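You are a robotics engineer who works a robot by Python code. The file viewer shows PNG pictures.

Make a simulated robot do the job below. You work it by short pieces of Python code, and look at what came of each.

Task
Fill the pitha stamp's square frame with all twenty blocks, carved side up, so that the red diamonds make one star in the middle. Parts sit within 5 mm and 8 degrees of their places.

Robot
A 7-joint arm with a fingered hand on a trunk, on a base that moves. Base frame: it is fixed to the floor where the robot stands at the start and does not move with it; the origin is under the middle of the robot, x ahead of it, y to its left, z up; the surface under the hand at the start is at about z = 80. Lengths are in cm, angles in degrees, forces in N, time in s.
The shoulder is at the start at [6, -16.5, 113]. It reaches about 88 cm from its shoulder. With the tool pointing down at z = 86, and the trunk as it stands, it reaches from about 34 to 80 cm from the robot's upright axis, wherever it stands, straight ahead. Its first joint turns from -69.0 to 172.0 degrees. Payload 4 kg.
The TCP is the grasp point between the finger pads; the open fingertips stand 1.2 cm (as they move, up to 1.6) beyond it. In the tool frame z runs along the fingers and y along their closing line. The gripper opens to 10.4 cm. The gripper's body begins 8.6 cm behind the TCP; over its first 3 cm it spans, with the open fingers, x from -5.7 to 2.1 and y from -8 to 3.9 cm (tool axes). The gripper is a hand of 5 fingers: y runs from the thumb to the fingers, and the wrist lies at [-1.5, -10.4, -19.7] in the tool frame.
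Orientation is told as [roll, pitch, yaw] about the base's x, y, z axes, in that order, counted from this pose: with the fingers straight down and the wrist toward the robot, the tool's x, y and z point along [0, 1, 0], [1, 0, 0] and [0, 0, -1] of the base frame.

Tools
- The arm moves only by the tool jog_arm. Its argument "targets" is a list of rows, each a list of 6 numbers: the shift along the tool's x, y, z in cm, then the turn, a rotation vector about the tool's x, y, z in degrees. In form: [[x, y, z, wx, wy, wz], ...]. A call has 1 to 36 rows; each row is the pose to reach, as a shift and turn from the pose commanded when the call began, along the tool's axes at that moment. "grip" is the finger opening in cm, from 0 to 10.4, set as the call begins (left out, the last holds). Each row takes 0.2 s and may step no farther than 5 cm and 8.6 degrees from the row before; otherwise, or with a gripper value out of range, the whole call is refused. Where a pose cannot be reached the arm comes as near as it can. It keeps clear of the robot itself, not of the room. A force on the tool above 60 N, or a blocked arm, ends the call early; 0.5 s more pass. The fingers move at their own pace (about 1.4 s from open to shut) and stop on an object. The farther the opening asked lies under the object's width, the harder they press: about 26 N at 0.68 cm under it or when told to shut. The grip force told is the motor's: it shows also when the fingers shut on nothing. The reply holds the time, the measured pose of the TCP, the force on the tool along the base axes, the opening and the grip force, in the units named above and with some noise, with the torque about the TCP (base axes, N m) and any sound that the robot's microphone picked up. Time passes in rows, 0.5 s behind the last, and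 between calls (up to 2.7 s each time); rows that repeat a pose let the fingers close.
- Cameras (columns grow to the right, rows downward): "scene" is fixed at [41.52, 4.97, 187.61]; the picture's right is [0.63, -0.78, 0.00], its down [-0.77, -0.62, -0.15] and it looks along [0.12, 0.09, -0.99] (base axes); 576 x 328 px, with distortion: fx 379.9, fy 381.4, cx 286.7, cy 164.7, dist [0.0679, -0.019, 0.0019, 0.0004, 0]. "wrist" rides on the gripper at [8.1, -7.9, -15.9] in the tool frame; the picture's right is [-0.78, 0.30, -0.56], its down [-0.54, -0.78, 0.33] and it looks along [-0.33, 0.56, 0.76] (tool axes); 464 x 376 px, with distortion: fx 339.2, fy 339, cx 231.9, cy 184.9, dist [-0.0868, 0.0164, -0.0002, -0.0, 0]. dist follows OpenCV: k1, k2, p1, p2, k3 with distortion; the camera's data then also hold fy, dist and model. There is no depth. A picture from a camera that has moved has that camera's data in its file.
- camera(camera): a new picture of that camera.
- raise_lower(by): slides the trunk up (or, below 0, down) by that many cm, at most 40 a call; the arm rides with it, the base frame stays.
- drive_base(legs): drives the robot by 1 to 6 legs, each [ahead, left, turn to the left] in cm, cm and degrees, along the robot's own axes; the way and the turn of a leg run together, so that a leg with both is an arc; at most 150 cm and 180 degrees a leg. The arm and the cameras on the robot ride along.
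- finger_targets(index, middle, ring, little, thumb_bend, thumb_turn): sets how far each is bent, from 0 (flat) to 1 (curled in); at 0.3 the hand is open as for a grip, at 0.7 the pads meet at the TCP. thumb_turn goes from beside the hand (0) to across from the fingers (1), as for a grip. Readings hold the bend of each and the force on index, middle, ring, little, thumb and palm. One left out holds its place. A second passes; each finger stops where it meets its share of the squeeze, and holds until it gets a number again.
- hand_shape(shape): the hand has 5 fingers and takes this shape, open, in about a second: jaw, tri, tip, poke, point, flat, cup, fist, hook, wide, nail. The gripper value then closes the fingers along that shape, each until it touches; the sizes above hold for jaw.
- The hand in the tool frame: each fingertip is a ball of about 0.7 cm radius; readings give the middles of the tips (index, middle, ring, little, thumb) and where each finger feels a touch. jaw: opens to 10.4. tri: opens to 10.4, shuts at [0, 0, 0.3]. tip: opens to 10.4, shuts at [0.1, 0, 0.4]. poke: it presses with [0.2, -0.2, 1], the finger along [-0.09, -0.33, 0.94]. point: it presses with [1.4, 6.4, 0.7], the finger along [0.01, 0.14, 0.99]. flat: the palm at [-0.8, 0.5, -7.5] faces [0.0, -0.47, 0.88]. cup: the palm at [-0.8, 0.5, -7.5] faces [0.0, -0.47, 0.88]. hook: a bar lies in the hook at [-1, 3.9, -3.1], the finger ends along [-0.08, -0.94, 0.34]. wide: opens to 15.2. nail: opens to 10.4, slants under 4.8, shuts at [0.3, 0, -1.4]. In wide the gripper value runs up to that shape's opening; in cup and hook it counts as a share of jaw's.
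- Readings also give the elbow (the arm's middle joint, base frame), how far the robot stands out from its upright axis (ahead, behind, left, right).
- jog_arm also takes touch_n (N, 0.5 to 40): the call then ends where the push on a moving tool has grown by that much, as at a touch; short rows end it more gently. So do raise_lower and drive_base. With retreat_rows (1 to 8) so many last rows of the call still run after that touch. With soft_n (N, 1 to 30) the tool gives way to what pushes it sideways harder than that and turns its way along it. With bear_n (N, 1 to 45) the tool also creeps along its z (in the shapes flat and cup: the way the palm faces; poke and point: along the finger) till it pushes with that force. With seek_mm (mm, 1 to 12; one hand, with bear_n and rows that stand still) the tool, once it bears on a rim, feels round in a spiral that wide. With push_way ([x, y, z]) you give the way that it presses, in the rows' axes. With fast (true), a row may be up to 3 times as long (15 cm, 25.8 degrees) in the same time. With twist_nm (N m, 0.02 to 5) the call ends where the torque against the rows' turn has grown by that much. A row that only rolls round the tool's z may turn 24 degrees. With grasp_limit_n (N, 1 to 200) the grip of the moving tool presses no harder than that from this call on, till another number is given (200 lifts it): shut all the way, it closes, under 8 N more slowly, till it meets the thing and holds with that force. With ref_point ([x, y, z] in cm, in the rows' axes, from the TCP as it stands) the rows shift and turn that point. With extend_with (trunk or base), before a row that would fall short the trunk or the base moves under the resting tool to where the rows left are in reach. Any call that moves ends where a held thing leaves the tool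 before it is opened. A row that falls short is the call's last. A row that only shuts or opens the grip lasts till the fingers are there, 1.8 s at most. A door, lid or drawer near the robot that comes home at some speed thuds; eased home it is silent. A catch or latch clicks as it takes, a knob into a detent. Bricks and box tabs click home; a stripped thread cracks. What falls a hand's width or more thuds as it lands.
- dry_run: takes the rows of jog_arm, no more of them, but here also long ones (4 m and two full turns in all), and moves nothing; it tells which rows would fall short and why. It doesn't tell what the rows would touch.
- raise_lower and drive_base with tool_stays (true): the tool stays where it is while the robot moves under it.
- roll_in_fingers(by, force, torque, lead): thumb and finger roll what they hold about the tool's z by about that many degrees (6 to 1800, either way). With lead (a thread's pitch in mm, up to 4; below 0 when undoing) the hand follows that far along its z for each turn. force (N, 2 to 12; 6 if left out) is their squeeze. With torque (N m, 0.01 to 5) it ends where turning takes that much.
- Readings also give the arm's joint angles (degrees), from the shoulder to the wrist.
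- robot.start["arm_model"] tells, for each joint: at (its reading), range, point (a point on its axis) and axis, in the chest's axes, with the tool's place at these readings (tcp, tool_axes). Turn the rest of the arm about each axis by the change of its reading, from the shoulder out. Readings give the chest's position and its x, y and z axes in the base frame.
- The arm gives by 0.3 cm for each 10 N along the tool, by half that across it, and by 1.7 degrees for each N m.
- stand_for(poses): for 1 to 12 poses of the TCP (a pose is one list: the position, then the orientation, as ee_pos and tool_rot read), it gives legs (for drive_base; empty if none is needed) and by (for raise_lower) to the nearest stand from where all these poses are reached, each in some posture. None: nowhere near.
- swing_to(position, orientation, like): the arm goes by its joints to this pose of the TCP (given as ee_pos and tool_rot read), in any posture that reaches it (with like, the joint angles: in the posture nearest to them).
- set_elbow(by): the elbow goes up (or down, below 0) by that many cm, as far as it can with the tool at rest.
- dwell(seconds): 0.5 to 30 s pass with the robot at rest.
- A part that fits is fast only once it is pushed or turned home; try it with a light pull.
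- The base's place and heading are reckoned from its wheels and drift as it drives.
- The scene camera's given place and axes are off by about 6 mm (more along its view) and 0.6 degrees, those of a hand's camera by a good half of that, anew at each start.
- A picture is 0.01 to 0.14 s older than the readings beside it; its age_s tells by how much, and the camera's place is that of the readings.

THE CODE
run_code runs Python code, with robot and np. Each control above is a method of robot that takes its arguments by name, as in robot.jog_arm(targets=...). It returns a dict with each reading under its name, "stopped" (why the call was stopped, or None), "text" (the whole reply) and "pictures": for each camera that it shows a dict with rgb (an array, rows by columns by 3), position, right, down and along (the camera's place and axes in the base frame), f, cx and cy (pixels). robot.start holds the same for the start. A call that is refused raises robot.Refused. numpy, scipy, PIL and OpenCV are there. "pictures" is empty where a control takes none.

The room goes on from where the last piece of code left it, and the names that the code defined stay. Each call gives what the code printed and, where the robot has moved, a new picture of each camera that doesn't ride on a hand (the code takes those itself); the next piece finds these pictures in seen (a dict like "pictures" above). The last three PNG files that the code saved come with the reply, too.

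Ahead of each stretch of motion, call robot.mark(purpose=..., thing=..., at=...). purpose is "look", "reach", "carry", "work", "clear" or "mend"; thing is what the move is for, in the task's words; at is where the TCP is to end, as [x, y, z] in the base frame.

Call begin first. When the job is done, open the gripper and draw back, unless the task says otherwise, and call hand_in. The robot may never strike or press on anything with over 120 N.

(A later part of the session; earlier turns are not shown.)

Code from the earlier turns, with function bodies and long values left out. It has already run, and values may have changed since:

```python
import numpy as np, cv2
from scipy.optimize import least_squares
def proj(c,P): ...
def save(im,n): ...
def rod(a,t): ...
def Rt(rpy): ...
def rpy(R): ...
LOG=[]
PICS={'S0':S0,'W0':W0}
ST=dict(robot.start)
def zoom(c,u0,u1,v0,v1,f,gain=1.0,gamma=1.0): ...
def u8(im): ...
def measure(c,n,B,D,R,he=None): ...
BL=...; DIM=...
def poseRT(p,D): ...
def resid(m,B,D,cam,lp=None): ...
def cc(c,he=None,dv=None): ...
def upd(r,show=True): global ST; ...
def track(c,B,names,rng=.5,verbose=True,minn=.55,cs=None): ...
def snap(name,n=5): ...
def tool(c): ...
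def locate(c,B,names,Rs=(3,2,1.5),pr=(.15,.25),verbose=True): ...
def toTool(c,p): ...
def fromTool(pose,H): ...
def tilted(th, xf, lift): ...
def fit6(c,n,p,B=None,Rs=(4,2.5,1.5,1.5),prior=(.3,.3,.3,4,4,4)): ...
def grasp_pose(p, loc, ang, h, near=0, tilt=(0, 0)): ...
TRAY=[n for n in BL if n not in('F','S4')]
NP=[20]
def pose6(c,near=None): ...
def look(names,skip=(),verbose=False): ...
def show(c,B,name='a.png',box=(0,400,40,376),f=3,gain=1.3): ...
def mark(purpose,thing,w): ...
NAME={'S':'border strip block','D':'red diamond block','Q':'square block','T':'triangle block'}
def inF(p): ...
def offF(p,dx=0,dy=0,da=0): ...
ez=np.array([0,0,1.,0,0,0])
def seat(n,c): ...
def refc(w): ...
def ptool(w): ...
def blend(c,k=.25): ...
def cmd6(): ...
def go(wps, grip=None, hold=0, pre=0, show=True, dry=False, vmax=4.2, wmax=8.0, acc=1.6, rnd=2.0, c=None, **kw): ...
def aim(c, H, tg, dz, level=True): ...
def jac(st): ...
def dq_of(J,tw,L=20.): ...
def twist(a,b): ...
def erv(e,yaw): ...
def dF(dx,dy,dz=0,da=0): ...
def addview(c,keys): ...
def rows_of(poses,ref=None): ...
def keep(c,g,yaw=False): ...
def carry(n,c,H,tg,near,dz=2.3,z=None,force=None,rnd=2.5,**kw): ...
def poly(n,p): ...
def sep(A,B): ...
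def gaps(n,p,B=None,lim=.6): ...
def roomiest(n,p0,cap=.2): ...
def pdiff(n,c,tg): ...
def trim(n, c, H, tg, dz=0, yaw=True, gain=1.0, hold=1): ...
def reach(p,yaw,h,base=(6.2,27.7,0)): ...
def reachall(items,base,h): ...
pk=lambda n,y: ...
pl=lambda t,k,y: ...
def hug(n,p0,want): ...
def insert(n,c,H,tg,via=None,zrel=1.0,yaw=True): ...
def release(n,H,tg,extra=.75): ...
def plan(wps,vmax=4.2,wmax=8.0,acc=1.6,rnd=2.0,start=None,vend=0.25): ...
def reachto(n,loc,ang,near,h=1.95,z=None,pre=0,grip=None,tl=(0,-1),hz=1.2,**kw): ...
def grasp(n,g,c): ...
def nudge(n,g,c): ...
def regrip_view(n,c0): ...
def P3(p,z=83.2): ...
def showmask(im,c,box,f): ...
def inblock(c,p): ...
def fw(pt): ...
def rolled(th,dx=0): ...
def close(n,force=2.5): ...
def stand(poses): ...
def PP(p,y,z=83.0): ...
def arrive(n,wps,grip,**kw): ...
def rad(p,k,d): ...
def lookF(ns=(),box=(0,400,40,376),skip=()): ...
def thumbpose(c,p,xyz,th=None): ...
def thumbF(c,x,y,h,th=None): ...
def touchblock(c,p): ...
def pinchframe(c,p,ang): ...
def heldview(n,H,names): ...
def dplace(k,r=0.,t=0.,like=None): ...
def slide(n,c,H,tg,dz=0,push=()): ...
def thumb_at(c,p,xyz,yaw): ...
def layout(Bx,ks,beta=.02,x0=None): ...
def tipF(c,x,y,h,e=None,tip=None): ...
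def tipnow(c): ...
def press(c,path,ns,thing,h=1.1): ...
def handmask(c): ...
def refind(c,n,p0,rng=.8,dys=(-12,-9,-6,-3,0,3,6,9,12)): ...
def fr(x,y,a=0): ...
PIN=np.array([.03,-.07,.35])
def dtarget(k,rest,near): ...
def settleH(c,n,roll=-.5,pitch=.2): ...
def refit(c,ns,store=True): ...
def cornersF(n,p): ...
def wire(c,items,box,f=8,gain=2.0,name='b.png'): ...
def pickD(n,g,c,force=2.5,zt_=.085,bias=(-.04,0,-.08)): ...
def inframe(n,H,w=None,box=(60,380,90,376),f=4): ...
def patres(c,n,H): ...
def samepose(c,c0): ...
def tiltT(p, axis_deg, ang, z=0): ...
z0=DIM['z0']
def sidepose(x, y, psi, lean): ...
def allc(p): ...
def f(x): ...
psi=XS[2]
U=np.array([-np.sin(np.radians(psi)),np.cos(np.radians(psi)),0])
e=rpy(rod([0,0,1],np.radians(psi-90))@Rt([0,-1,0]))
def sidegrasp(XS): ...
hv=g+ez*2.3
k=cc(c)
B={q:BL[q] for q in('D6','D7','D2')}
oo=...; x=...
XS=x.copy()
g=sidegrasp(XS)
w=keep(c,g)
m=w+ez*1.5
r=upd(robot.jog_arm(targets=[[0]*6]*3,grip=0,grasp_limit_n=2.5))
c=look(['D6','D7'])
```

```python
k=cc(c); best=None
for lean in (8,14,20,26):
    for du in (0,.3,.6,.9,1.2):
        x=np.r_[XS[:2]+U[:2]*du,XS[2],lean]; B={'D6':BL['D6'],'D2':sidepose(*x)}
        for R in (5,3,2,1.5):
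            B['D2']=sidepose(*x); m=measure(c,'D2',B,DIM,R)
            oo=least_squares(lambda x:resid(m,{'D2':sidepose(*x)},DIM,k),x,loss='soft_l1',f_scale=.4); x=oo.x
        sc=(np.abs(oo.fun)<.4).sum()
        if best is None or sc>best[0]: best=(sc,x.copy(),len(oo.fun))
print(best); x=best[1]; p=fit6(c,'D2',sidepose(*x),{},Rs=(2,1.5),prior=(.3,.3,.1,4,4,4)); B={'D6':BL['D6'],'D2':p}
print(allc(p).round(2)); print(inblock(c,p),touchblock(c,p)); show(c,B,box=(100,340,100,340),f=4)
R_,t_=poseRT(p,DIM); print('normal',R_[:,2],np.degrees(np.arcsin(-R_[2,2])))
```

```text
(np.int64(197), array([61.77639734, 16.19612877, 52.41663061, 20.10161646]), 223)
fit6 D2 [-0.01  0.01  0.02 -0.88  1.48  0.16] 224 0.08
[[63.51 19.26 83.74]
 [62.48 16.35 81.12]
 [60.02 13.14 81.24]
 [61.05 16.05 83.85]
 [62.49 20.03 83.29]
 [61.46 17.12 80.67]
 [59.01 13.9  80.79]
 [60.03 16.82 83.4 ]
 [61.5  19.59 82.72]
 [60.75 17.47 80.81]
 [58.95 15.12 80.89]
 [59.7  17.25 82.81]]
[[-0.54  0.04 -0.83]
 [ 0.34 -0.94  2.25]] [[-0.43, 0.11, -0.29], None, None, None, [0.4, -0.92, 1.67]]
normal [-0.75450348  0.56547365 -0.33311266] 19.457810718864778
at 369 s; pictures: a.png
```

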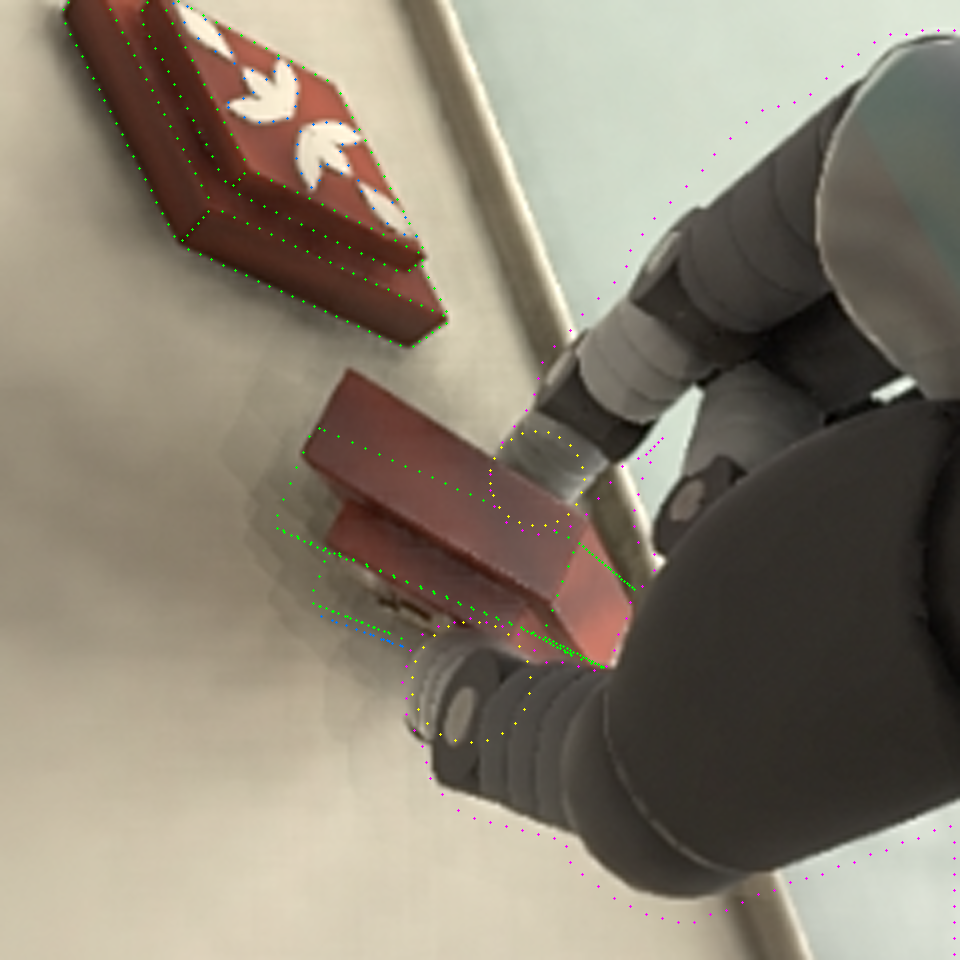

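```python
ob={0:(349,368),4:(302,455),3:(585,518),7:(552,598),8:(326,545)}
UV=(np.array(list(ob.values()))+.5)/4-.5+[100,100]
o=least_squares(lambda x:(proj(k,allc(sidepose(*x)))[list(ob)]-UV).ravel(),[61.8,15.9,44,10]); print(o.x,o.fun.round(1))
p=fit6(c,'D2',sidepose(*o.x),{},Rs=(2,1.5,1.5),prior=(.3,.3,.2,4,4,4)); B={'D6':BL['D6'],'D2':p}
print(allc(p).round(2)); print(inblock(c,p),touchblock(c,p)); show(c,B,box=(100,340,100,340),f=4)
R_,t_=poseRT(p,DIM); print('normal',R_[:,2],np.degrees(np.arcsin(-R_[2,2])))
```

```text
[61.90851709 15.8806995  45.78048361  8.49873565] [-0.7 -0.3 -0.1  0.2  0.3 -0.6  0.1  1.2  0.6 -0.6]
fit6 D2 [-0.02 -0.1   0.02 -3.2  -0.65 -1.59] 277 0.12
[[64.21 18.41 83.59]
 [62.48 15.96 80.88]
 [59.58 13.14 81.  ]
 [61.3  15.59 83.72]
 [63.28 19.36 83.33]
 [61.55 16.9  80.61]
 [58.65 14.09 80.74]
 [60.38 16.54 83.46]
 [62.18 19.13 82.85]
 [60.92 17.34 80.86]
 [58.8  15.28 80.96]
 [60.06 17.07 82.94]]
[[-0.09 -0.18 -0.57]
 [ 0.16 -0.93  2.69]] [[-0.07, -0.07, -0.02], None, None, None, [0.33, -0.96, 2.13]]
normal [-0.68760418  0.6995545  -0.19448395] 11.214578697386804
at 369 s; pictures: a.png
```

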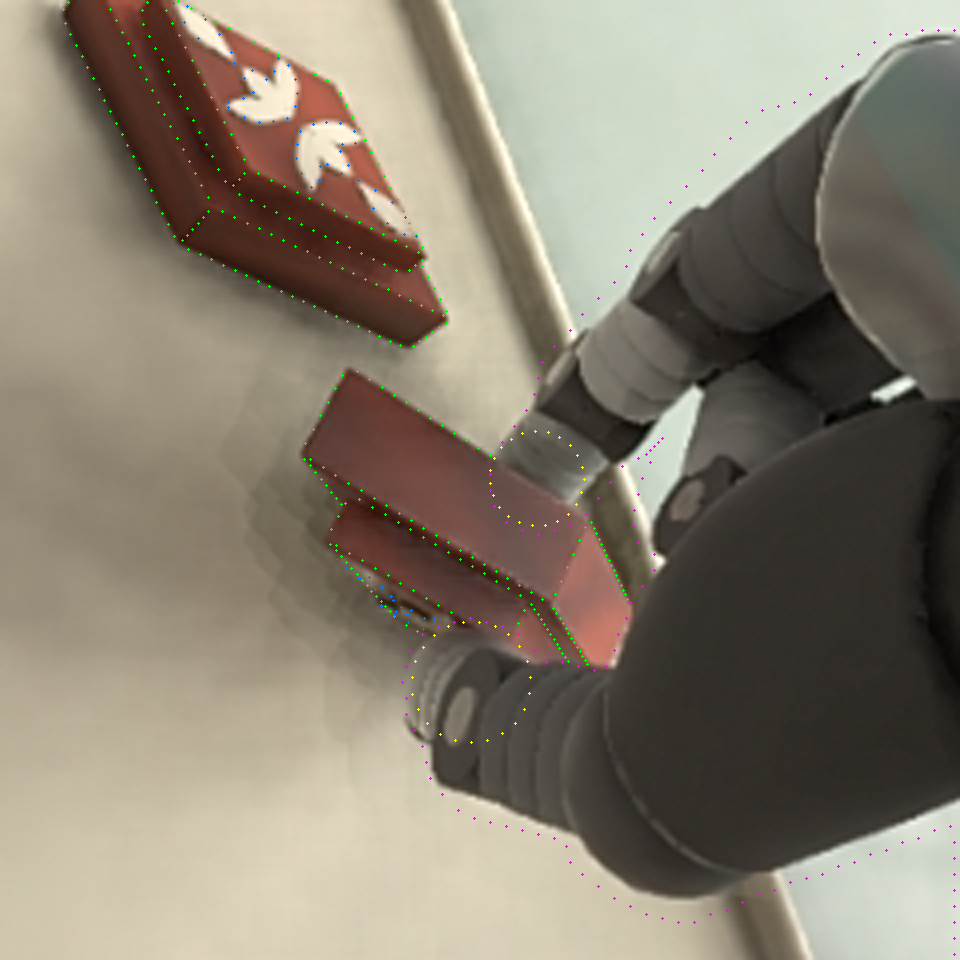

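```python
H=toTool(c,p); s=pose6(c); w=s+[-1.0,6.0,0.03,0,0,0]
mark('mend',NAME['D'],w); r=go([s+ez*.45+[0,.2,0,0,0,0],w+ez*.42-[0,.3,0,0,0,0],w],c=c,vmax=1.6,acc=.6,rnd=.35); assert not r['stopped']
c=look(['D6','D7'],verbose=True); p=fromTool(tool(c),H); p=fit6(c,'D2',p,{},Rs=(2,1.5,1.5),prior=(.3,.3,.1,4,4,4)); print(allc(p).round(2)[:8],inblock(c,p)); show(c,{'D2':p,'D6':BL['D6']},box=(100,340,100,340),f=4)
```

```text
t 370.4 pos [60.2, 22.63, 83.02] rot [0.2, -0.8, -45.2] F [0.1, -0.1, 1.2] gap 1.89 gf 2.2 ff [2.4, 2.2] tips [[-0.04, 1.59, 0.44], [-0.04, -1.76, 0.25]] touch [[-0.01, 1.19, 0.5], None, None, None, [-0.03, -1.22, 0.19]] cam [  8.07  -7.88 -15.81] stop None 
   rows 7 q [50.3, 40.2, -77.8, 102.3, 25.0, -102.0, 119.7] elbow [41.67, -1.08, 108.13] chest z 125.15 []
loc ['D6', 'D7'] dv [ 0.05  0.03 -0.03 -0.03 -0.06  0.08] n 772 med 0.14
fit6 D2 [-0.01  0.07 -0.04  3.19  1.94  0.38] 272 0.16
[[63.34 24.52 83.66]
 [61.53 22.21 80.87]
 [58.64 19.37 80.94]
 [60.45 21.68 83.72]
 [62.39 25.47 83.48]
 [60.58 23.16 80.69]
 [57.7  20.32 80.76]
 [59.51 22.63 83.55]] [[-0.1  -0.26 -0.62]
 [ 0.1  -0.8   2.69]]
at 370 s; pictures: scene, a.png
```

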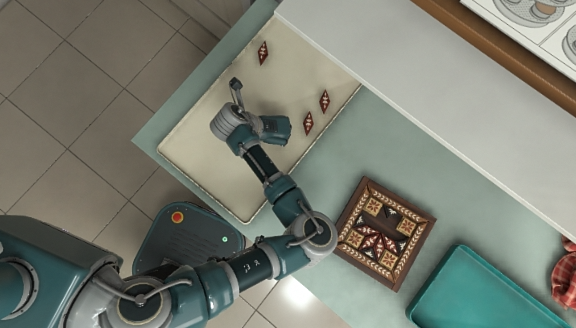

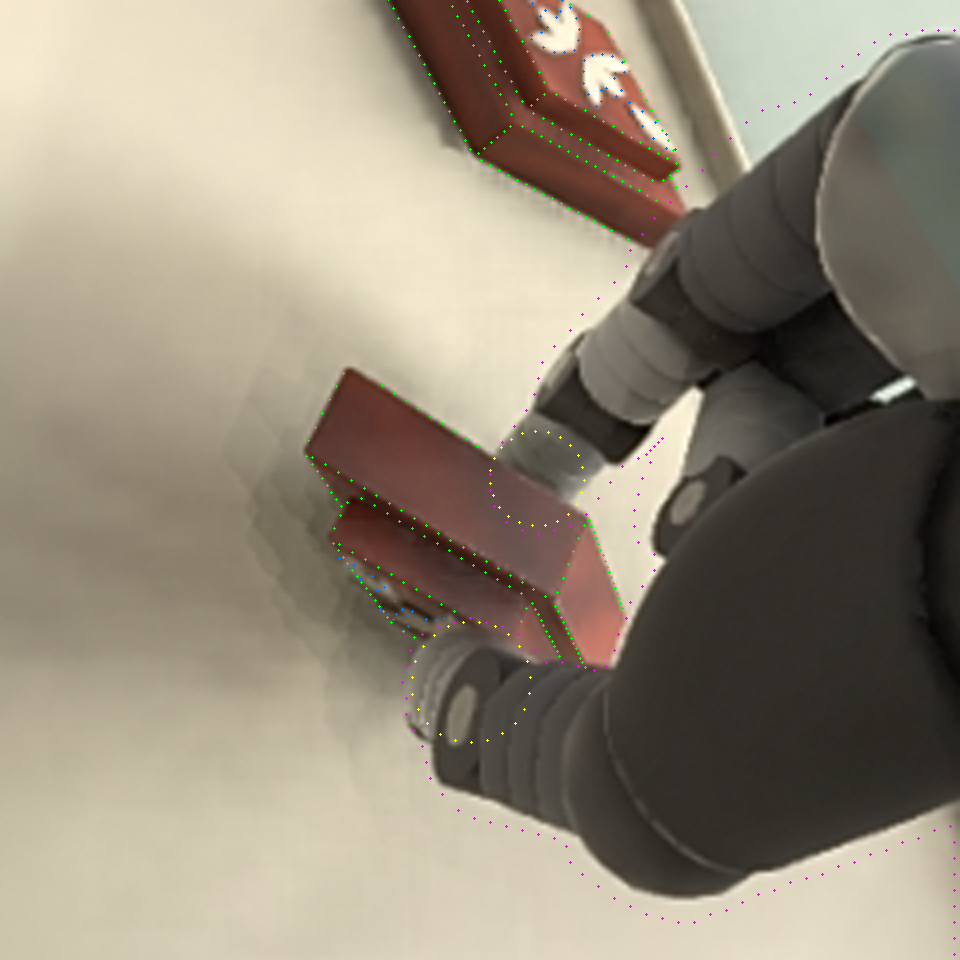

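```python
Vf=-U; s=pose6(c); w=s+np.r_[Vf*1.15,0,0,0]+ez*.12
r=go([w],c=c,grip=5.0,vmax=.4,acc=.3,pre=1); assert not r['stopped']
c=look(['D6','D7'],verbose=True); k=cc(c); R_,t_=poseRT(p,DIM); x=np.array([t_[0]+Vf[0]*.19,t_[1]+Vf[1]*.19,44.5,0])
for R in (4,3,2,1.5):
    B={'D2':sidepose(*x)}; m=measure(c,'D2',B,DIM,R)
    oo=least_squares(lambda x:np.r_[resid(m,{'D2':sidepose(*x)},DIM,k),x[3]*3],x,loss='soft_l1',f_scale=.4); x=oo.x
p=sidepose(*x); print(x,np.median(np.abs(oo.fun)),len(oo.fun),inblock(c,p)); show(c,{'D2':p,'D6':BL['D6']},box=(100,340,100,340),f=4)
```

```text
t 372.7 pos [60.94, 21.82, 83.06] rot [0.1, -0.8, -45.2] F [0.2, -0.3, -0.1] gap 5.06 gf 0.1 ff [0.0, 0.0] tips [[0.01, 3.19, 0.35], [0.02, -3.28, 0.27]] touch None cam [  7.98  -7.83 -15.72] stop None 
   rows 5 q [50.4, 41.2, -77.4, 101.6, 25.2, -100.7, 118.5] elbow [41.77, -1.56, 108.05] chest z 125.15 []
loc ['D6', 'D7'] dv [ 0.09  0.02  0.03 -0.09 -0.04  0.09] n 780 med 0.12
[61.14911999 21.82950324 44.61353674 -0.07825875] 0.1645503122137854 275 [[ 0.02 -0.62 -3.17]
 [-0.01 -0.61  3.3 ]]
at 373 s; pictures: scene, a.png
```

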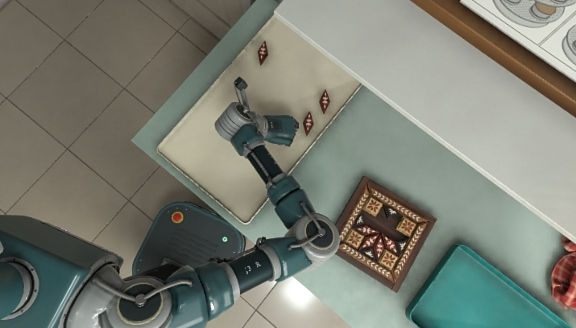

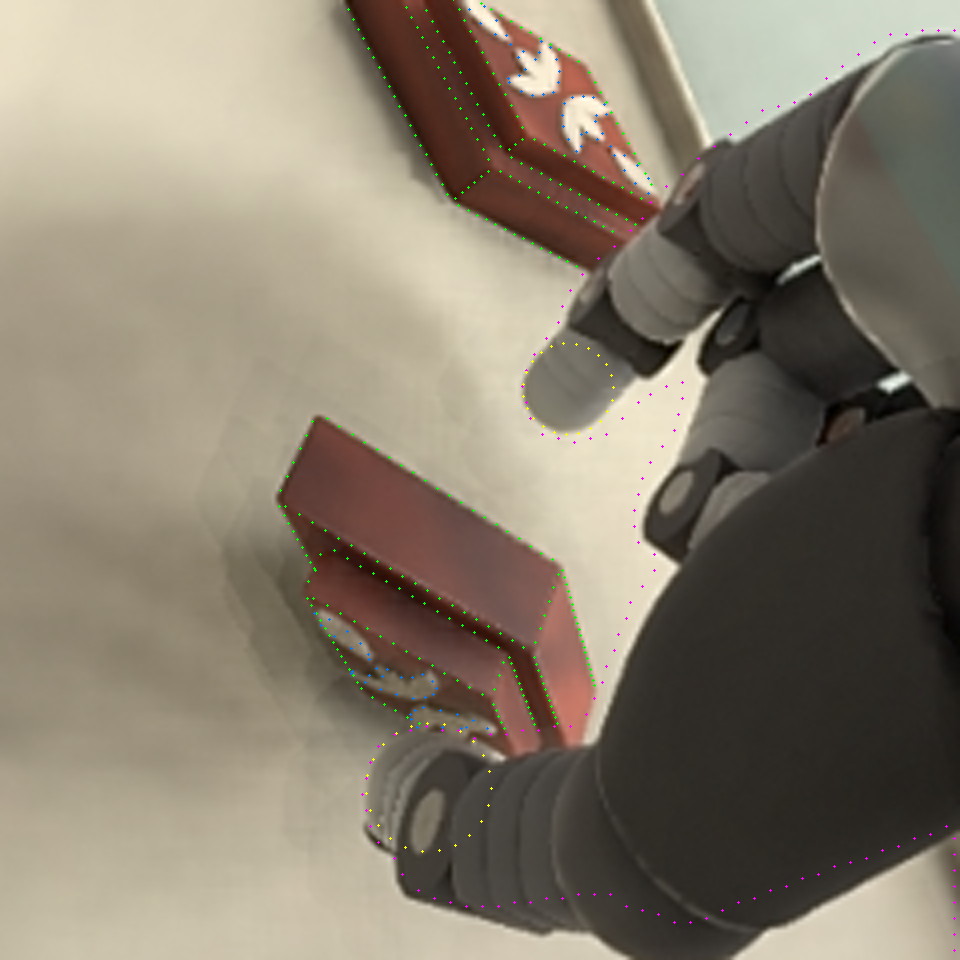

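```python
R_,t_=poseRT(p,DIM); Vf=-R_[:,2].copy(); Vf[2]=0; Vf/=np.linalg.norm(Vf); piv=np.r_[t_[:2],z0]; s=pose6(c); TH=np.array(ST['fingertips'][4])
thw=lambda v,h: np.r_[piv+Vf*v+[0,0,h]-Rt(s[3:])@TH,s[3:]]
W=[thw(-2.8,2.15)]+[thw(-3.48*np.cos(np.radians(a)),3.48*np.sin(np.radians(a))) for a in(48,58,68,78,87)]
print(np.round(W,2),s.round(2)); mark('mend',NAME['D'],W[-1]); r=go(W,c=c,rnd=.2,vmax=.45,acc=.5,hold=1)
c=look(['D6','D7'],verbose=True); BL['D2']=np.r_[(piv+Vf*1.43)[:2],x[2]-22.5]; show(c,{q:BL[q] for q in('D2','D6','D7')})
```

```text
[[ 61.48  21.49  83.13   0.06  -0.85 -45.08]
 [ 61.81  21.15  83.57   0.06  -0.85 -45.08]
 [ 62.15  20.81  83.93   0.06  -0.85 -45.08]
 [ 62.53  20.42  84.21   0.06  -0.85 -45.08]
 [ 62.94  20.01  84.39   0.06  -0.85 -45.08]
 [ 63.32  19.63  84.46   0.06  -0.85 -45.08]] [ 60.96  21.68  82.97   0.06  -0.85 -45.08]
t 374.9 pos [63.18, 19.69, 84.54] rot [0.2, -0.8, -45.2] F [0.4, -0.2, 1.1] gap 5.06 gf 0.0 ff [0.0, 0.0] tips [[0.01, 3.19, 0.35], [0.02, -3.28, 0.27]] touch None cam [  8.11  -7.79 -15.86] stop None 
   rows 10 q [51.9, 43.9, -75.5, 100.5, 26.8, -98.6, 114.7] elbow [41.82, -2.32, 109.49] chest z 125.15 []
loc ['D6', 'D7'] dv [ 0.01  0.02 -0.05 -0.08  0.    0.11] n 811 med 0.11
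at 375 s; pictures: scene, a.png
```

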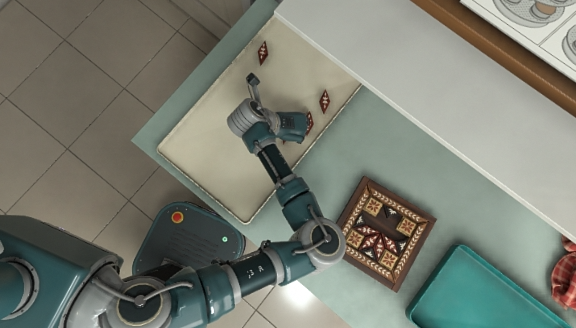

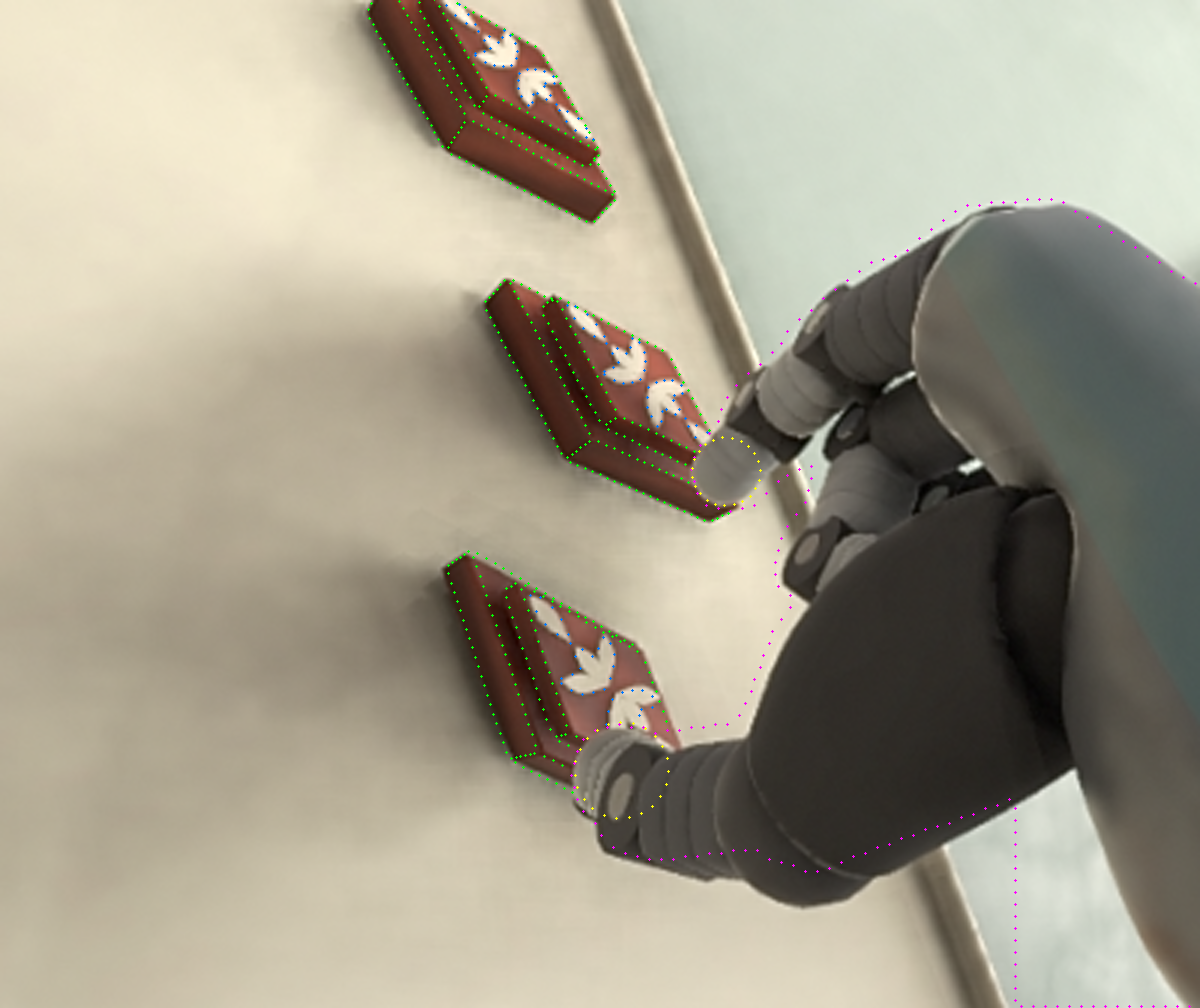

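```python
TRAY.append('D2'); BL.update(track(c,BL,['D2'])); n='D2'
def pickD(n,g,c,force=2.5,zt_=.085,bias=(0,0,0)):
    c=grasp(n,g+np.r_[bias,0,0,0],c); e=pose6(c)-keep(c,g); ax=np.array([np.cos(np.radians(g[5])),np.sin(np.radians(g[5]))]); print('err',e.round(2))
    if abs(e[2])>zt_ or abs(e[0]*ax[1]-e[1]*ax[0])>.17 or abs(e[:2]@ax)>.25: c=nudge(n,g,c)
    return close2(n,g,c,force)
def close2(n,g,c0,force=2.5):
    r=upd(robot.jog_arm(targets=[[0]*6]*3,grip=0,grasp_limit_n=force)); t=r['fingertips']
    print('GRIP gap',r['finger_gap'],'sep',round(t[0][1]-t[4][1]-1.2,2),'index z',t[0][2],'bend',r['bend'],'WARN' if (t[0][2]>.47 or r['finger_gap']<1.55) else 'ok')
    NP[0]+=1; c=snap('P%d'%NP[0]); samepose(c,c0); o=track(c,BL,[n]); Bv={k:BL[k] for k in TRAY}
    p=fit6(c,n,o[n],Bv,Rs=(1.5,1.5),prior=(.3,.3,.05,2,2,2)); H=toTool(c,p); Bv[n]=p; c['B']=Bv; print('H',H[1].round(3),pinchframe(c,p,g[5]-p[2]).tolist()); show(c,Bv,box=(140,320,110,290),f=6,gain=1.5); return c,H
g=grasp_pose(BL[n],[0,0],-67.5,2.01,near=-45,tilt=(0,-1)); mark('mend',NAME['D'],g)
r=go([keep(c,g)+ez*1.2],c=c,grip=2.9,vmax=.6,acc=.5); assert not r['stopped']
c=look(TRAY,verbose=True); BL.update(track(c,BL,[n])); print('arm err',(pose6(c)-cmd6()).round(2),inblock(c,BL[n]).tolist())
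g=grasp_pose(BL[n],[0,0],-67.5,2.01,near=-45,tilt=(0,-1))
c,H=pickD(n,g,c)
```

```text
D2 0.8 [62.19 20.76 24.95] d [ 0.03 -0.06  2.83] (310, 0.12)
t 376.1 pos [62.41, 20.74, 84.33] rot [0.0, -1.2, -43.0] F [0.2, 0.4, 0.4] gap 3.4 gf 2.1 ff [0.1, 0.1] tips [[-0.04, 2.31, 0.43], [-0.01, -2.31, 0.26]] touch None cam [  8.01  -7.91 -15.8 ] stop None 
   rows 4 q [51.4, 43.1, -76.3, 102.0, 25.4, -99.1, 114.6] elbow [41.64, -1.98, 109.22] chest z 125.15 []
loc ['D6', 'D7', 'D2'] dv [ 0.    0.03 -0.01 -0.12 -0.04  0.1 ] n 1125 med 0.11
D2 0.72 [62.19 20.75 25.09] d [ 0.   -0.    0.15] (327, 0.09)
arm err [-0.09 -0.27  0.09 -0.05 -0.24 -0.15] [[0.91, -2.26, 3.23], [-0.79, 2.03, 3.3]]
before closing [[0.83, -2.11, 1.92], [-0.85, 1.92, 1.9]] ff [0.0, 0.0] err [-0.01 -0.04 -0.14 -0.01  0.01 -0.04] dv [ 0.03 -0.07  0.07 -0.09 -0.12  0.02]
err [-0.01 -0.04 -0.14  0.    0.    0.  ]
nudged [[0.86, -2.12, 2.07], [-0.82, 1.91, 2.04]] ff [0.0, 0.1] err [ 0.02 -0.04  0.01 -0.01 -0.03  0.01]
t 379.0 pos [62.21, 20.72, 83.2] rot [0.1, -1.1, -43.0] F [-0.5, -0.3, 1.3] gap 1.64 gf 1.9 ff [2.9, 3.0] tips [[-0.07, 1.58, 0.42], [0.0, -1.57, 0.27]] touch [[0.02, 1.1, 0.37], None, None, None, [0.02, -1.06, 0.34]] cam [  8.19  -7.8  -15.62] stop None 
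GRIP gap 1.64 sep 1.95 index z 0.42 bend [0.62, 0.96, 0.97, 0.99, 0.64, 1.0] ok
D2 0.68 [62.3  20.77 25.64] d [0.12 0.01 0.54] (284, 0.1)
fit6 D2 [ 0.01  0.   -0.01  0.29 -0.22  0.18] 286 0.1
H [ 0.137 -0.075  2.38 ] [[1.61, -0.2, 2.0], [-1.54, -0.11, 2.08]]
at 379 s; pictures: scene, a.png
```

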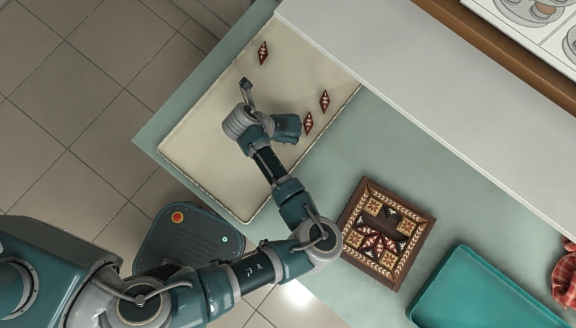

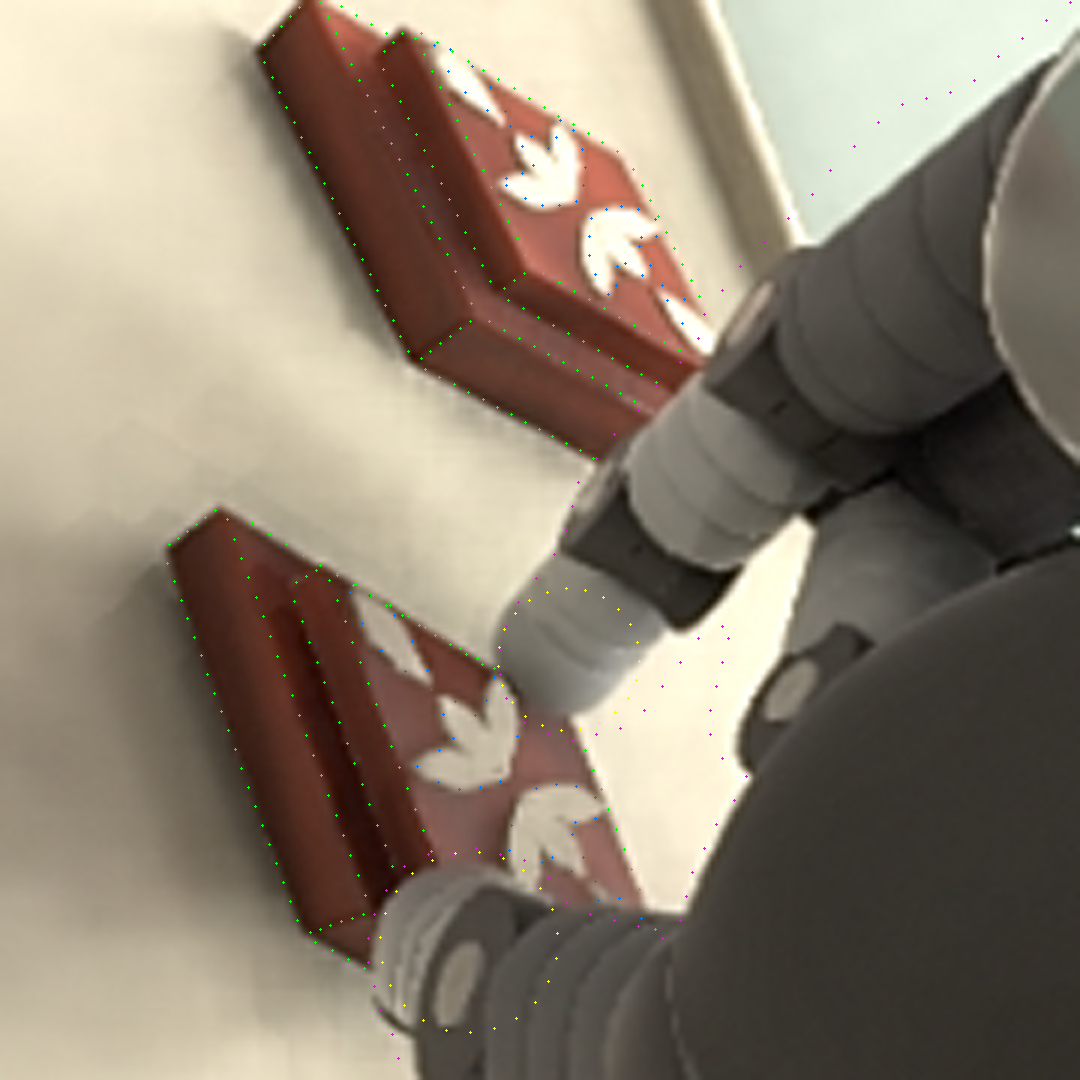

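```python
def shift(a,b,box):
    u0,u1,v0,v1=box; A=cv2.cvtColor(a['rgb'].astype(np.float32),cv2.COLOR_RGB2GRAY)[v0:v1,u0:u1]; Bm=cv2.cvtColor(b['rgb'].astype(np.float32),cv2.COLOR_RGB2GRAY)[v0:v1,u0:u1]
    w=np.eye(2,3,dtype=np.float32); cc_,w=cv2.findTransformECC(A,Bm,w,cv2.MOTION_TRANSLATION,(3,100,1e-6),None,1); return w[:,2].round(2),round(cc_,3)
byt={}
for k_,v in PICS.items():
    if 'st' in v: byt[v['st']['time']]=v
print(sorted(t for t in byt if t>340))
a,b=byt[359.8],byt[361.1]; uv=proj(cc(a),np.r_[BL['D1'][:2],82][None])[0]; print(uv); u,v=uv.astype(int); print('failed',shift(a,b,(max(u-30,0),u+30,max(v-40,0),v+40)),a['st']['ee_pos'],b['st']['ee_pos'],a['st']['joint angles'],b['st']['joint angles'])
ts=sorted(byt); a,b=byt[ts[-2]],byt[ts[-1]]; print('now',shift(a,b,(185,240,110,165)),a['st']['ee_pos'],b['st']['ee_pos'],a['st']['joint angles'],b['st']['joint angles'])
c2=dict(c); locate(c2,BL,['D6','D7']); print(pose6(c2),pose6(c))
ims=[u8(zoom(byt[t],165,265,190,300,5,1.6,.75)) for t in(317.9,330.6,345.1,335.1,361.1,379.0)]
save(np.vstack([np.hstack(ims[:3]),np.hstack(ims[3:])]),'a.png')
```

```text
[342.1, 343.1, 343.8, 345.1, 350.0, 351.0, 351.7, 352.3, 353.4, 358.6, 359.8, 361.1, 363.2, 365.9, 367.2, 368.5, 370.4, 372.7, 374.9, 376.1, 377.0, 377.7, 379.0]
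[103.55174998  81.50621453]
failed (array([-0.44,  0.53], dtype=float32), 0.994) [67.6752746  33.39164915 82.9652745 ] [67.68654388 33.38230211 83.00519935] [57.4, 27.1, -80.6, 84.1, 23.5, -85.2, 98.1] [57.5, 27.2, -80.6, 84.1, 23.5, -85.2, 98.1]
now (array([-0.9,  0.2], dtype=float32), 0.997) [62.29559522 20.64299421 82.97622337] [62.28797856 20.65562649 83.00434921] [51.1, 42.8, -77.8, 100.7, 25.1, -97.5, 115.7] [51.2, 42.8, -77.8, 100.8, 25.1, -97.6, 115.7]
loc ['D6', 'D7'] dv [-0.06 -0.03  0.09 -0.07 -0.12  0.03] n 788 med 0.12
[ 62.22488664  20.62569737  83.09299262  -0.01059099  -1.19961615 -42.89963826] [ 62.23748391  20.65468756  83.03405608  -0.05360651  -1.22208653 -42.89033162]
at 379 s; pictures: a.png
```

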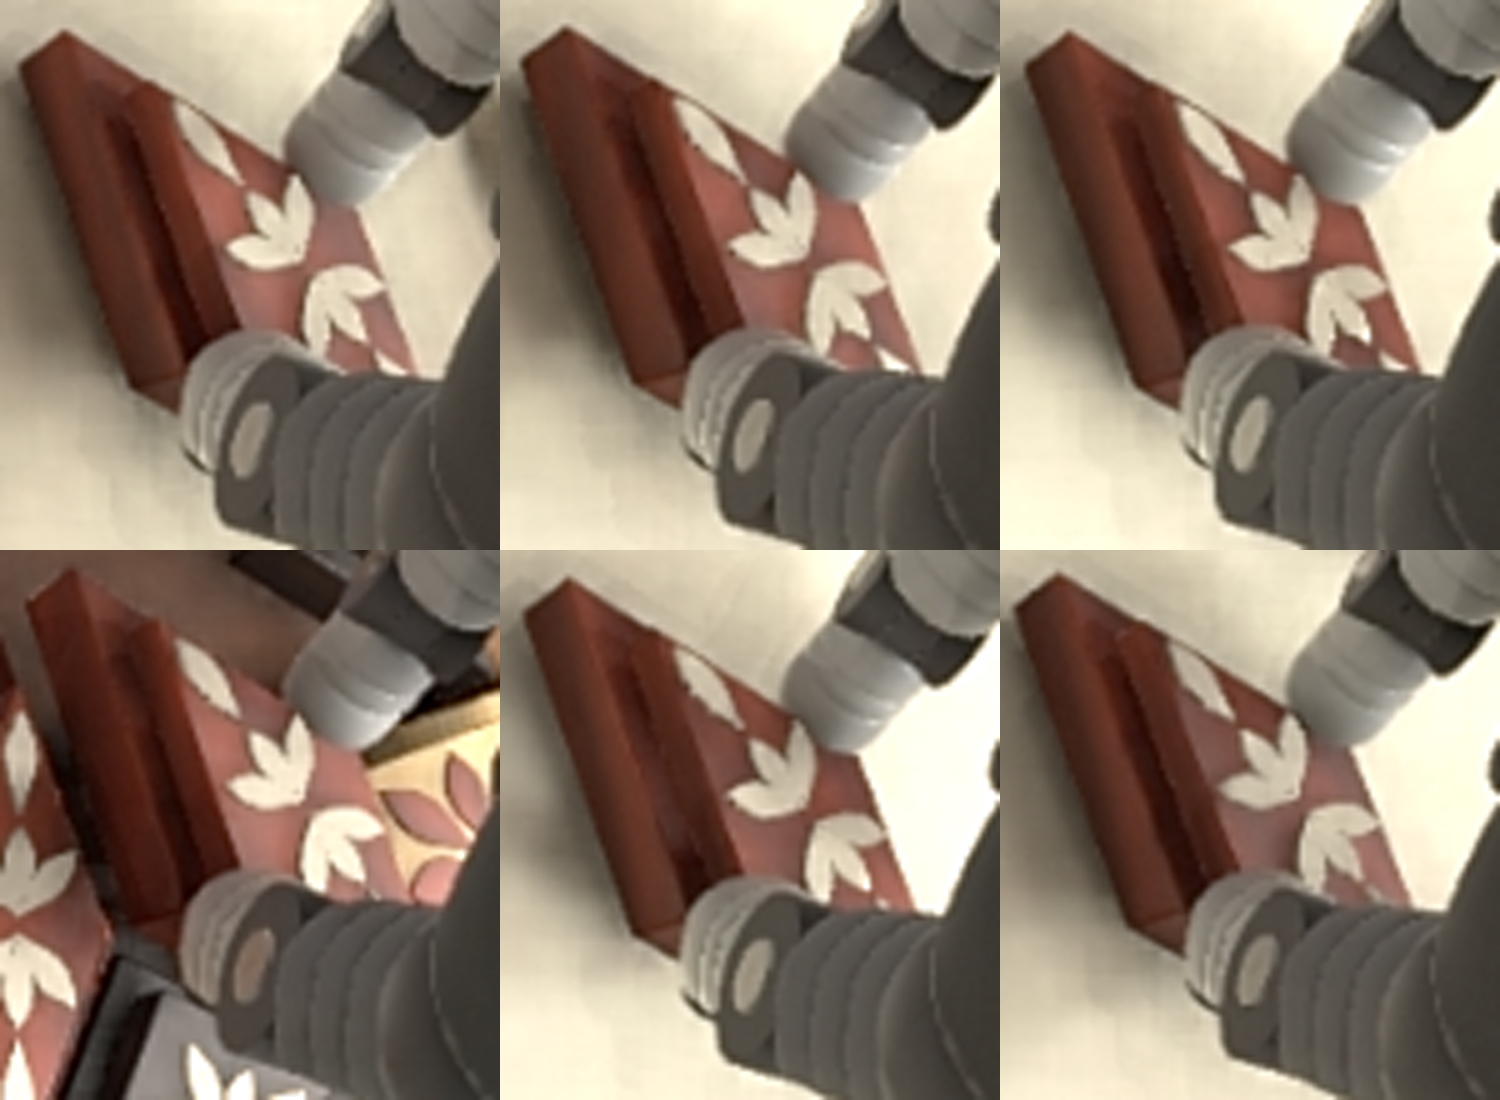

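```python
c=c2; BL.update(track(c,BL,[n])); g=grasp_pose(BL[n],[0,0],-67.5,1.95,near=-45,tilt=(0,-1)); w=keep(c,g); print((w-pose6(c)).round(2))
mark('mend',NAME['D'],g); r=go([w+ez*.05],c=c,grip=2.8,vmax=.3,acc=.3,pre=2,hold=0)
c=look(TRAY,verbose=True); BL.update(track(c,BL,[n])); g=grasp_pose(BL[n],[0,0],-67.5,1.95,near=-45,tilt=(0,-1)); print(pinchframe(c,BL[n],-67.5).tolist(),(pose6(c)-keep(c,g)).round(2))
```

```text
D2 0.68 [62.3  20.7  25.66] d [ 0.11 -0.05  0.57] (284, 0.11)
[ 0.1   0.01 -0.13  0.    0.    0.  ]
t 381.0 pos [62.28, 20.79, 83.06] rot [0.0, -1.1, -43.0] F [-0.1, -0.7, 0.7] gap 2.54 gf 0.1 ff [0.1, 0.0] tips [[0.09, 2.14, 0.46], [-0.03, -2.04, 0.28]] touch None cam [  8.21  -7.82 -15.76] stop None 
   rows 3 q [51.2, 42.6, -77.8, 100.3, 25.0, -97.4, 115.5] elbow [41.81, -1.94, 108.86] chest z 125.19 []
loc ['D6', 'D7', 'D2'] dv [-0.04 -0.06 -0.04 -0.03  0.06  0.12] n 1090 med 0.12
D2 0.68 [62.3  20.7  25.69] d [-0.    0.    0.03] (319, 0.12)
[[2.21, 0.1, 1.89], [-1.98, 0.06, 1.98]] [ 0.05  0.07 -0.    0.    0.    0.  ]
at 381 s; pictures: scene
```

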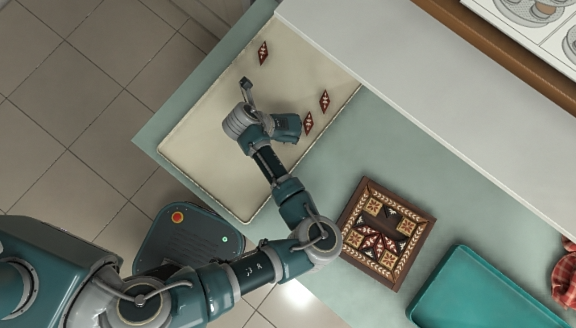

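```python
c,H=close2(n,g,c,force=2.0); a,b=PICS['P%d'%(NP[0]-1)],c; print(shift(a,b,(185,240,110,165)))
ims=[u8(zoom(q,165,265,190,300,5,1.6,.75)) for q in(byt[345.1],byt[361.1],c)]; save(np.hstack(ims),'a.png')
```

```text
t 382.2 pos [62.29, 20.77, 83.09] rot [0.1, -1.1, -43.0] F [-0.5, -0.9, 0.3] gap 1.46 gf 1.8 ff [2.9, 2.9] tips [[0.06, 1.61, 0.56], [0.01, -1.79, 0.29]] touch [[0.13, 1.01, 0.47], None, None, None, [0.0, -1.24, 0.41]] cam [  8.23  -7.83 -15.75] stop None 
GRIP gap 1.46 sep 2.2 index z 0.56 bend [0.63, 0.95, 0.97, 0.98, 0.64, 1.0] WARN
D2 0.66 [62.24 20.77 26.32] d [-0.06  0.07  0.63] (266, 0.09)
fit6 D2 [ 0.    0.01 -0.01  0.4  -0.14  0.16] 272 0.09
H [-0.033 -0.194  2.304] [[1.76, 0.07, 1.78], [-1.65, 0.08, 1.98]]
(array([-0.51,  0.27], dtype=float32), 0.986)
at 382 s; pictures: scene, a.png
```

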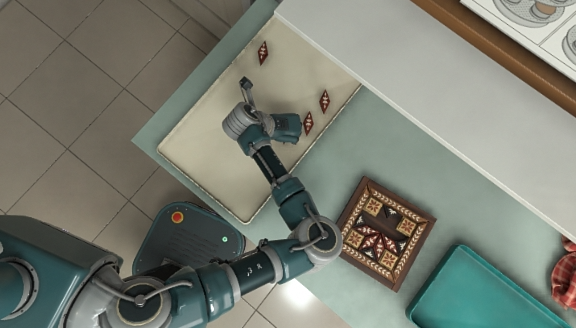

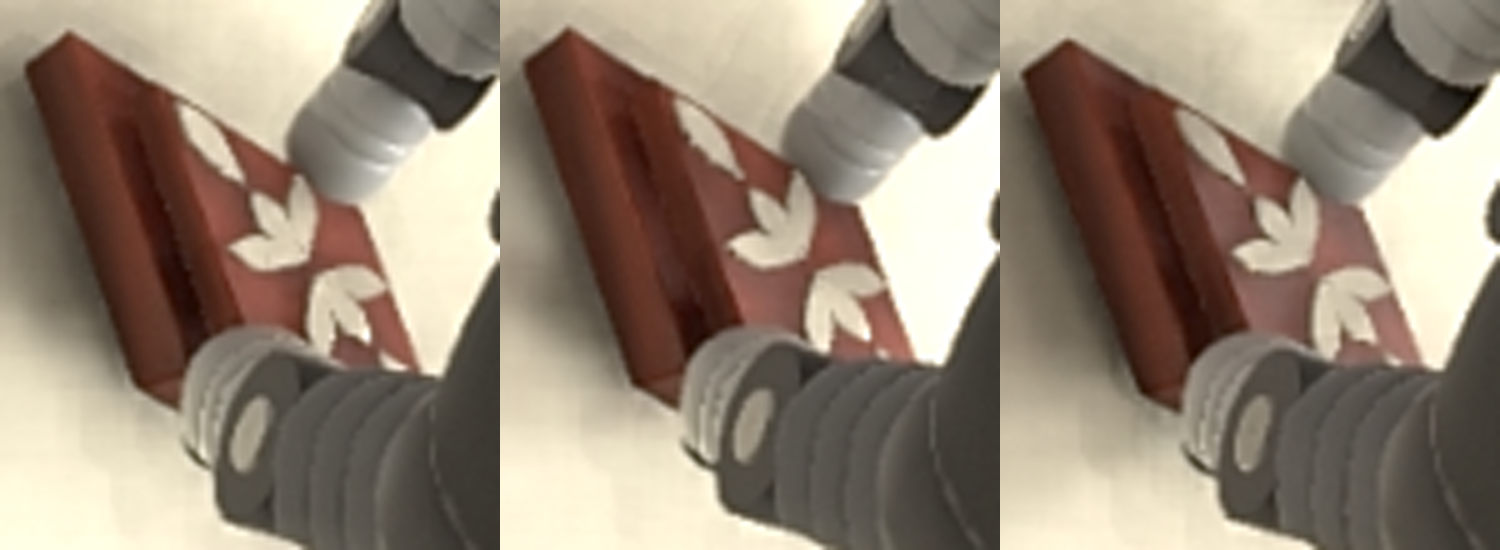

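```python
for t in (316.5,329.4,343.8,359.8,377.7,381.0):
    q=PICS[[k_ for k_,v in PICS.items() if 'st' in v and v['st']['time']==t][0]]; nm={316.5:'D5',329.4:'D4',343.8:'D3'}.get(t,'D2')
    print(t,nm,pinchframe(q,q['B'][nm],-67.5).tolist(),q['st']['finger_gap'],q['st']['fingertips'][0],q['st']['fingertips'][4])
locate(c,BL,['D6','D7']); BL.update(track(c,BL,[n])); g=grasp_pose(BL[n],[0,0],-67.5,2.0,near=-45,tilt=(0,-1)); w=keep(c,g); print((w-pose6(c)).round(2))
```

```text
316.5 D5 [[2.28, 0.02, 1.99], [-2.14, -0.05, 2.05]] 3.02 [0.07, 2.22, 0.38] [-0.02, -2.2, 0.23]
329.4 D4 [[2.32, 0.0, 1.97], [-2.11, 0.05, 2.03]] 2.6 [0.02, 2.15, 0.43] [0.05, -2.28, 0.3]
343.8 D3 [[2.16, 0.04, 2.0], [-1.99, 0.02, 1.98]] 2.98 [0.05, 2.05, 0.39] [0.0, -2.1, 0.33]
359.8 D2 [[2.17, -0.04, 1.91], [-2.26, -0.03, 1.98]] 2.79 [-0.03, 2.19, 0.46] [-0.01, -2.24, 0.29]
377.7 D2 [[2.29, -0.02, 2.07], [-2.08, -0.03, 2.04]] 3.04 [0.04, 2.17, 0.35] [0.0, -2.19, 0.28]
381.0 D2 [[2.2, 0.11, 1.89], [-1.98, 0.05, 1.98]] 2.54 [0.09, 2.14, 0.46] [-0.03, -2.04, 0.28]
loc ['D6', 'D7'] dv [-0.04 -0.04 -0.03 -0.06  0.07  0.09] n 778 med 0.13
D2 0.66 [62.24 20.74 26.29] d [-0.06  0.04  0.6 ] (267, 0.1)
[-0.1  -0.02  0.01  0.    0.    1.71]
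at 382 s; pictures: none, as the robot has not moved
```

```python
w=pose6(c)+[-.05,-.02,.05,0,0,0]; r=go([w],c=c,grip=2.9,vmax=.3,acc=.3,pre=1,hold=1)
c=look(TRAY,verbose=True); BL.update(track(c,BL,[n])); print(pinchframe(c,BL[n],-67.5).tolist(),(pose6(c)-keep(c,g)).round(2))
```

```text
t 383.8 pos [62.29, 20.77, 83.07] rot [0.1, -1.1, -43.0] F [0.4, 0.0, -0.9] gap 2.64 gf 0.0 ff [0.0, 0.0] tips [[0.04, 2.2, 0.46], [-0.09, -2.34, 0.29]] touch None cam [  8.24  -7.83 -15.75] stop None 
   rows 3 q [51.2, 42.6, -77.8, 100.3, 25.0, -97.4, 115.5] elbow [41.81, -1.94, 108.86] chest z 125.19 []
loc ['D6', 'D7', 'D2'] dv [-0.03 -0.06 -0.04 -0.07  0.06  0.08] n 1111 med 0.12
D2 0.7 [62.24 20.74 26.34] d [-0.   -0.    0.04] (337, 0.11)
[[2.35, 0.02, 1.89], [-2.19, 0.03, 1.97]] [ 0.11  0.01 -0.04  0.    0.   -1.71]
at 384 s; pictures: scene
```

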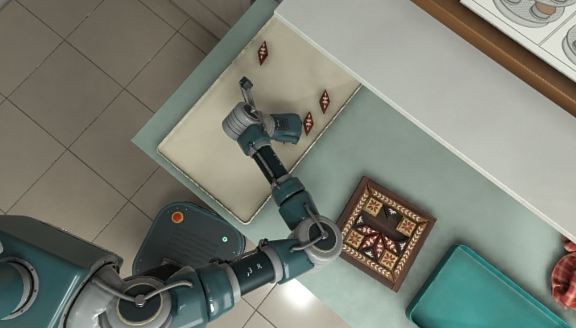

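```python
w=pose6(c)+[-.03,0,.07,0,0,0]; r=go([w],c=c,vmax=.3,acc=.3,show=False)
c=look(TRAY); pf=pinchframe(c,BL[n],-67.5); print(pf.tolist(),(pose6(c)-keep(c,g)).round(2))
if 1.95<=pf[0,2]<=2.03 and pf[1,2]<2.1:
    c,H=close2(n,g,c,force=2.5); a,b=PICS['P%d'%(NP[0]-1)],c; print(shift(a,b,(185,240,110,165)))
    ims=[u8(zoom(q,165,265,190,300,5,1.6,.75)) for q in(byt[345.1],byt[361.1],c)]; save(np.hstack(ims),'a.png')
```

```text
[[2.25, 0.01, 2.06], [-2.3, 0.02, 2.13]] [ 0.03  0.07  0.12  0.    0.   -1.74]
at 384 s; pictures: scene
```

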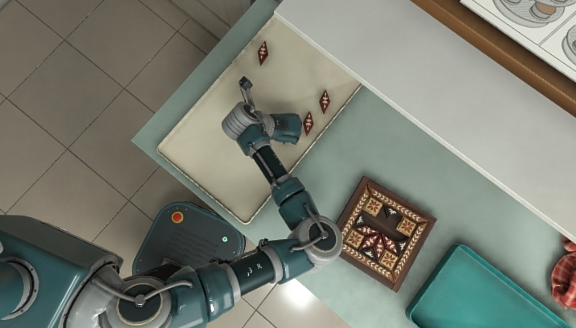

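```python
w=pose6(c)+[0,-.03,-.11,0,0,0]; r=go([w],c=c,vmax=.3,acc=.3,show=False)
c=look(TRAY); pf=pinchframe(c,BL[n],-67.5); print(pf.tolist(),(pose6(c)-keep(c,g)).round(2))
if 1.87<=pf[0,2]<=2.0 and pf[1,2]<2.07:
    c,H=close2(n,g,c,force=2.5); a,b=PICS['P%d'%(NP[0]-1)],c; print(shift(a,b,(185,240,110,165)))
    ims=[u8(zoom(q,165,265,190,300,5,1.6,.75)) for q in(byt[345.1],byt[361.1],c)]; save(np.hstack(ims),'a.png')
```

```text
[[2.26, -0.06, 2.0], [-2.28, -0.04, 2.07]] [-0.01  0.01  0.06  0.    0.   -1.76]
at 385 s; pictures: scene
```

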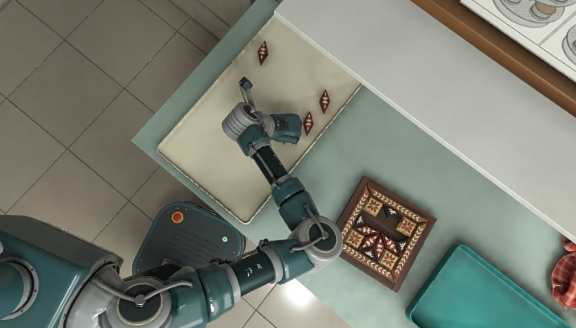

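```python
w=pose6(c)+[0,0,-.07,0,0,0]; r=go([w],c=c,vmax=.3,acc=.3,show=False)
c=look(TRAY); pf=pinchframe(c,BL[n],-67.5); print(pf.tolist(),(pose6(c)-keep(c,g)).round(2))
if 1.85<=pf[0,2]<=2.01:
    c,H=close2(n,g,c,force=2.5); a,b=PICS['P%d'%(NP[0]-1)],c; print(shift(a,b,(185,240,110,165)))
    ims=[u8(zoom(q,165,265,190,300,5,1.6,.75)) for q in(byt[345.1],byt[361.1],c)]; save(np.hstack(ims),'a.png')
```

```text
[[2.39, -0.05, 1.88], [-2.15, -0.04, 1.96]] [ 0.09 -0.07 -0.05  0.    0.   -1.71]
t 386.3 pos [62.32, 20.77, 82.92] rot [0.0, -1.1, -43.0] F [0.4, -0.8, 0.6] gap 1.42 gf 2.5 ff [3.3, 3.2] tips [[0.12, 1.35, 0.5], [0.04, -1.91, 0.28]] touch [[0.15, 0.85, 0.62], None, None, None, [-0.01, -1.35, 0.49]] cam [  7.96  -7.87 -15.85] stop None 
GRIP gap 1.42 sep 2.06 index z 0.5 bend [0.64, 0.95, 0.97, 0.98, 0.63, 1.0] WARN
D2 0.66 [62.19 20.82 26.6 ] d [-0.04  0.08  0.26] (268, 0.1)
fit6 D2 [ 0.01  0.01 -0.    0.32 -0.36  0.24] 272 0.1
H [ 0.053 -0.312  2.294] [[1.63, 0.03, 1.83], [-1.64, 0.06, 1.98]]
(array([-0.48,  0.21], dtype=float32), 0.989)
at 386 s; pictures: scene, a.png
```

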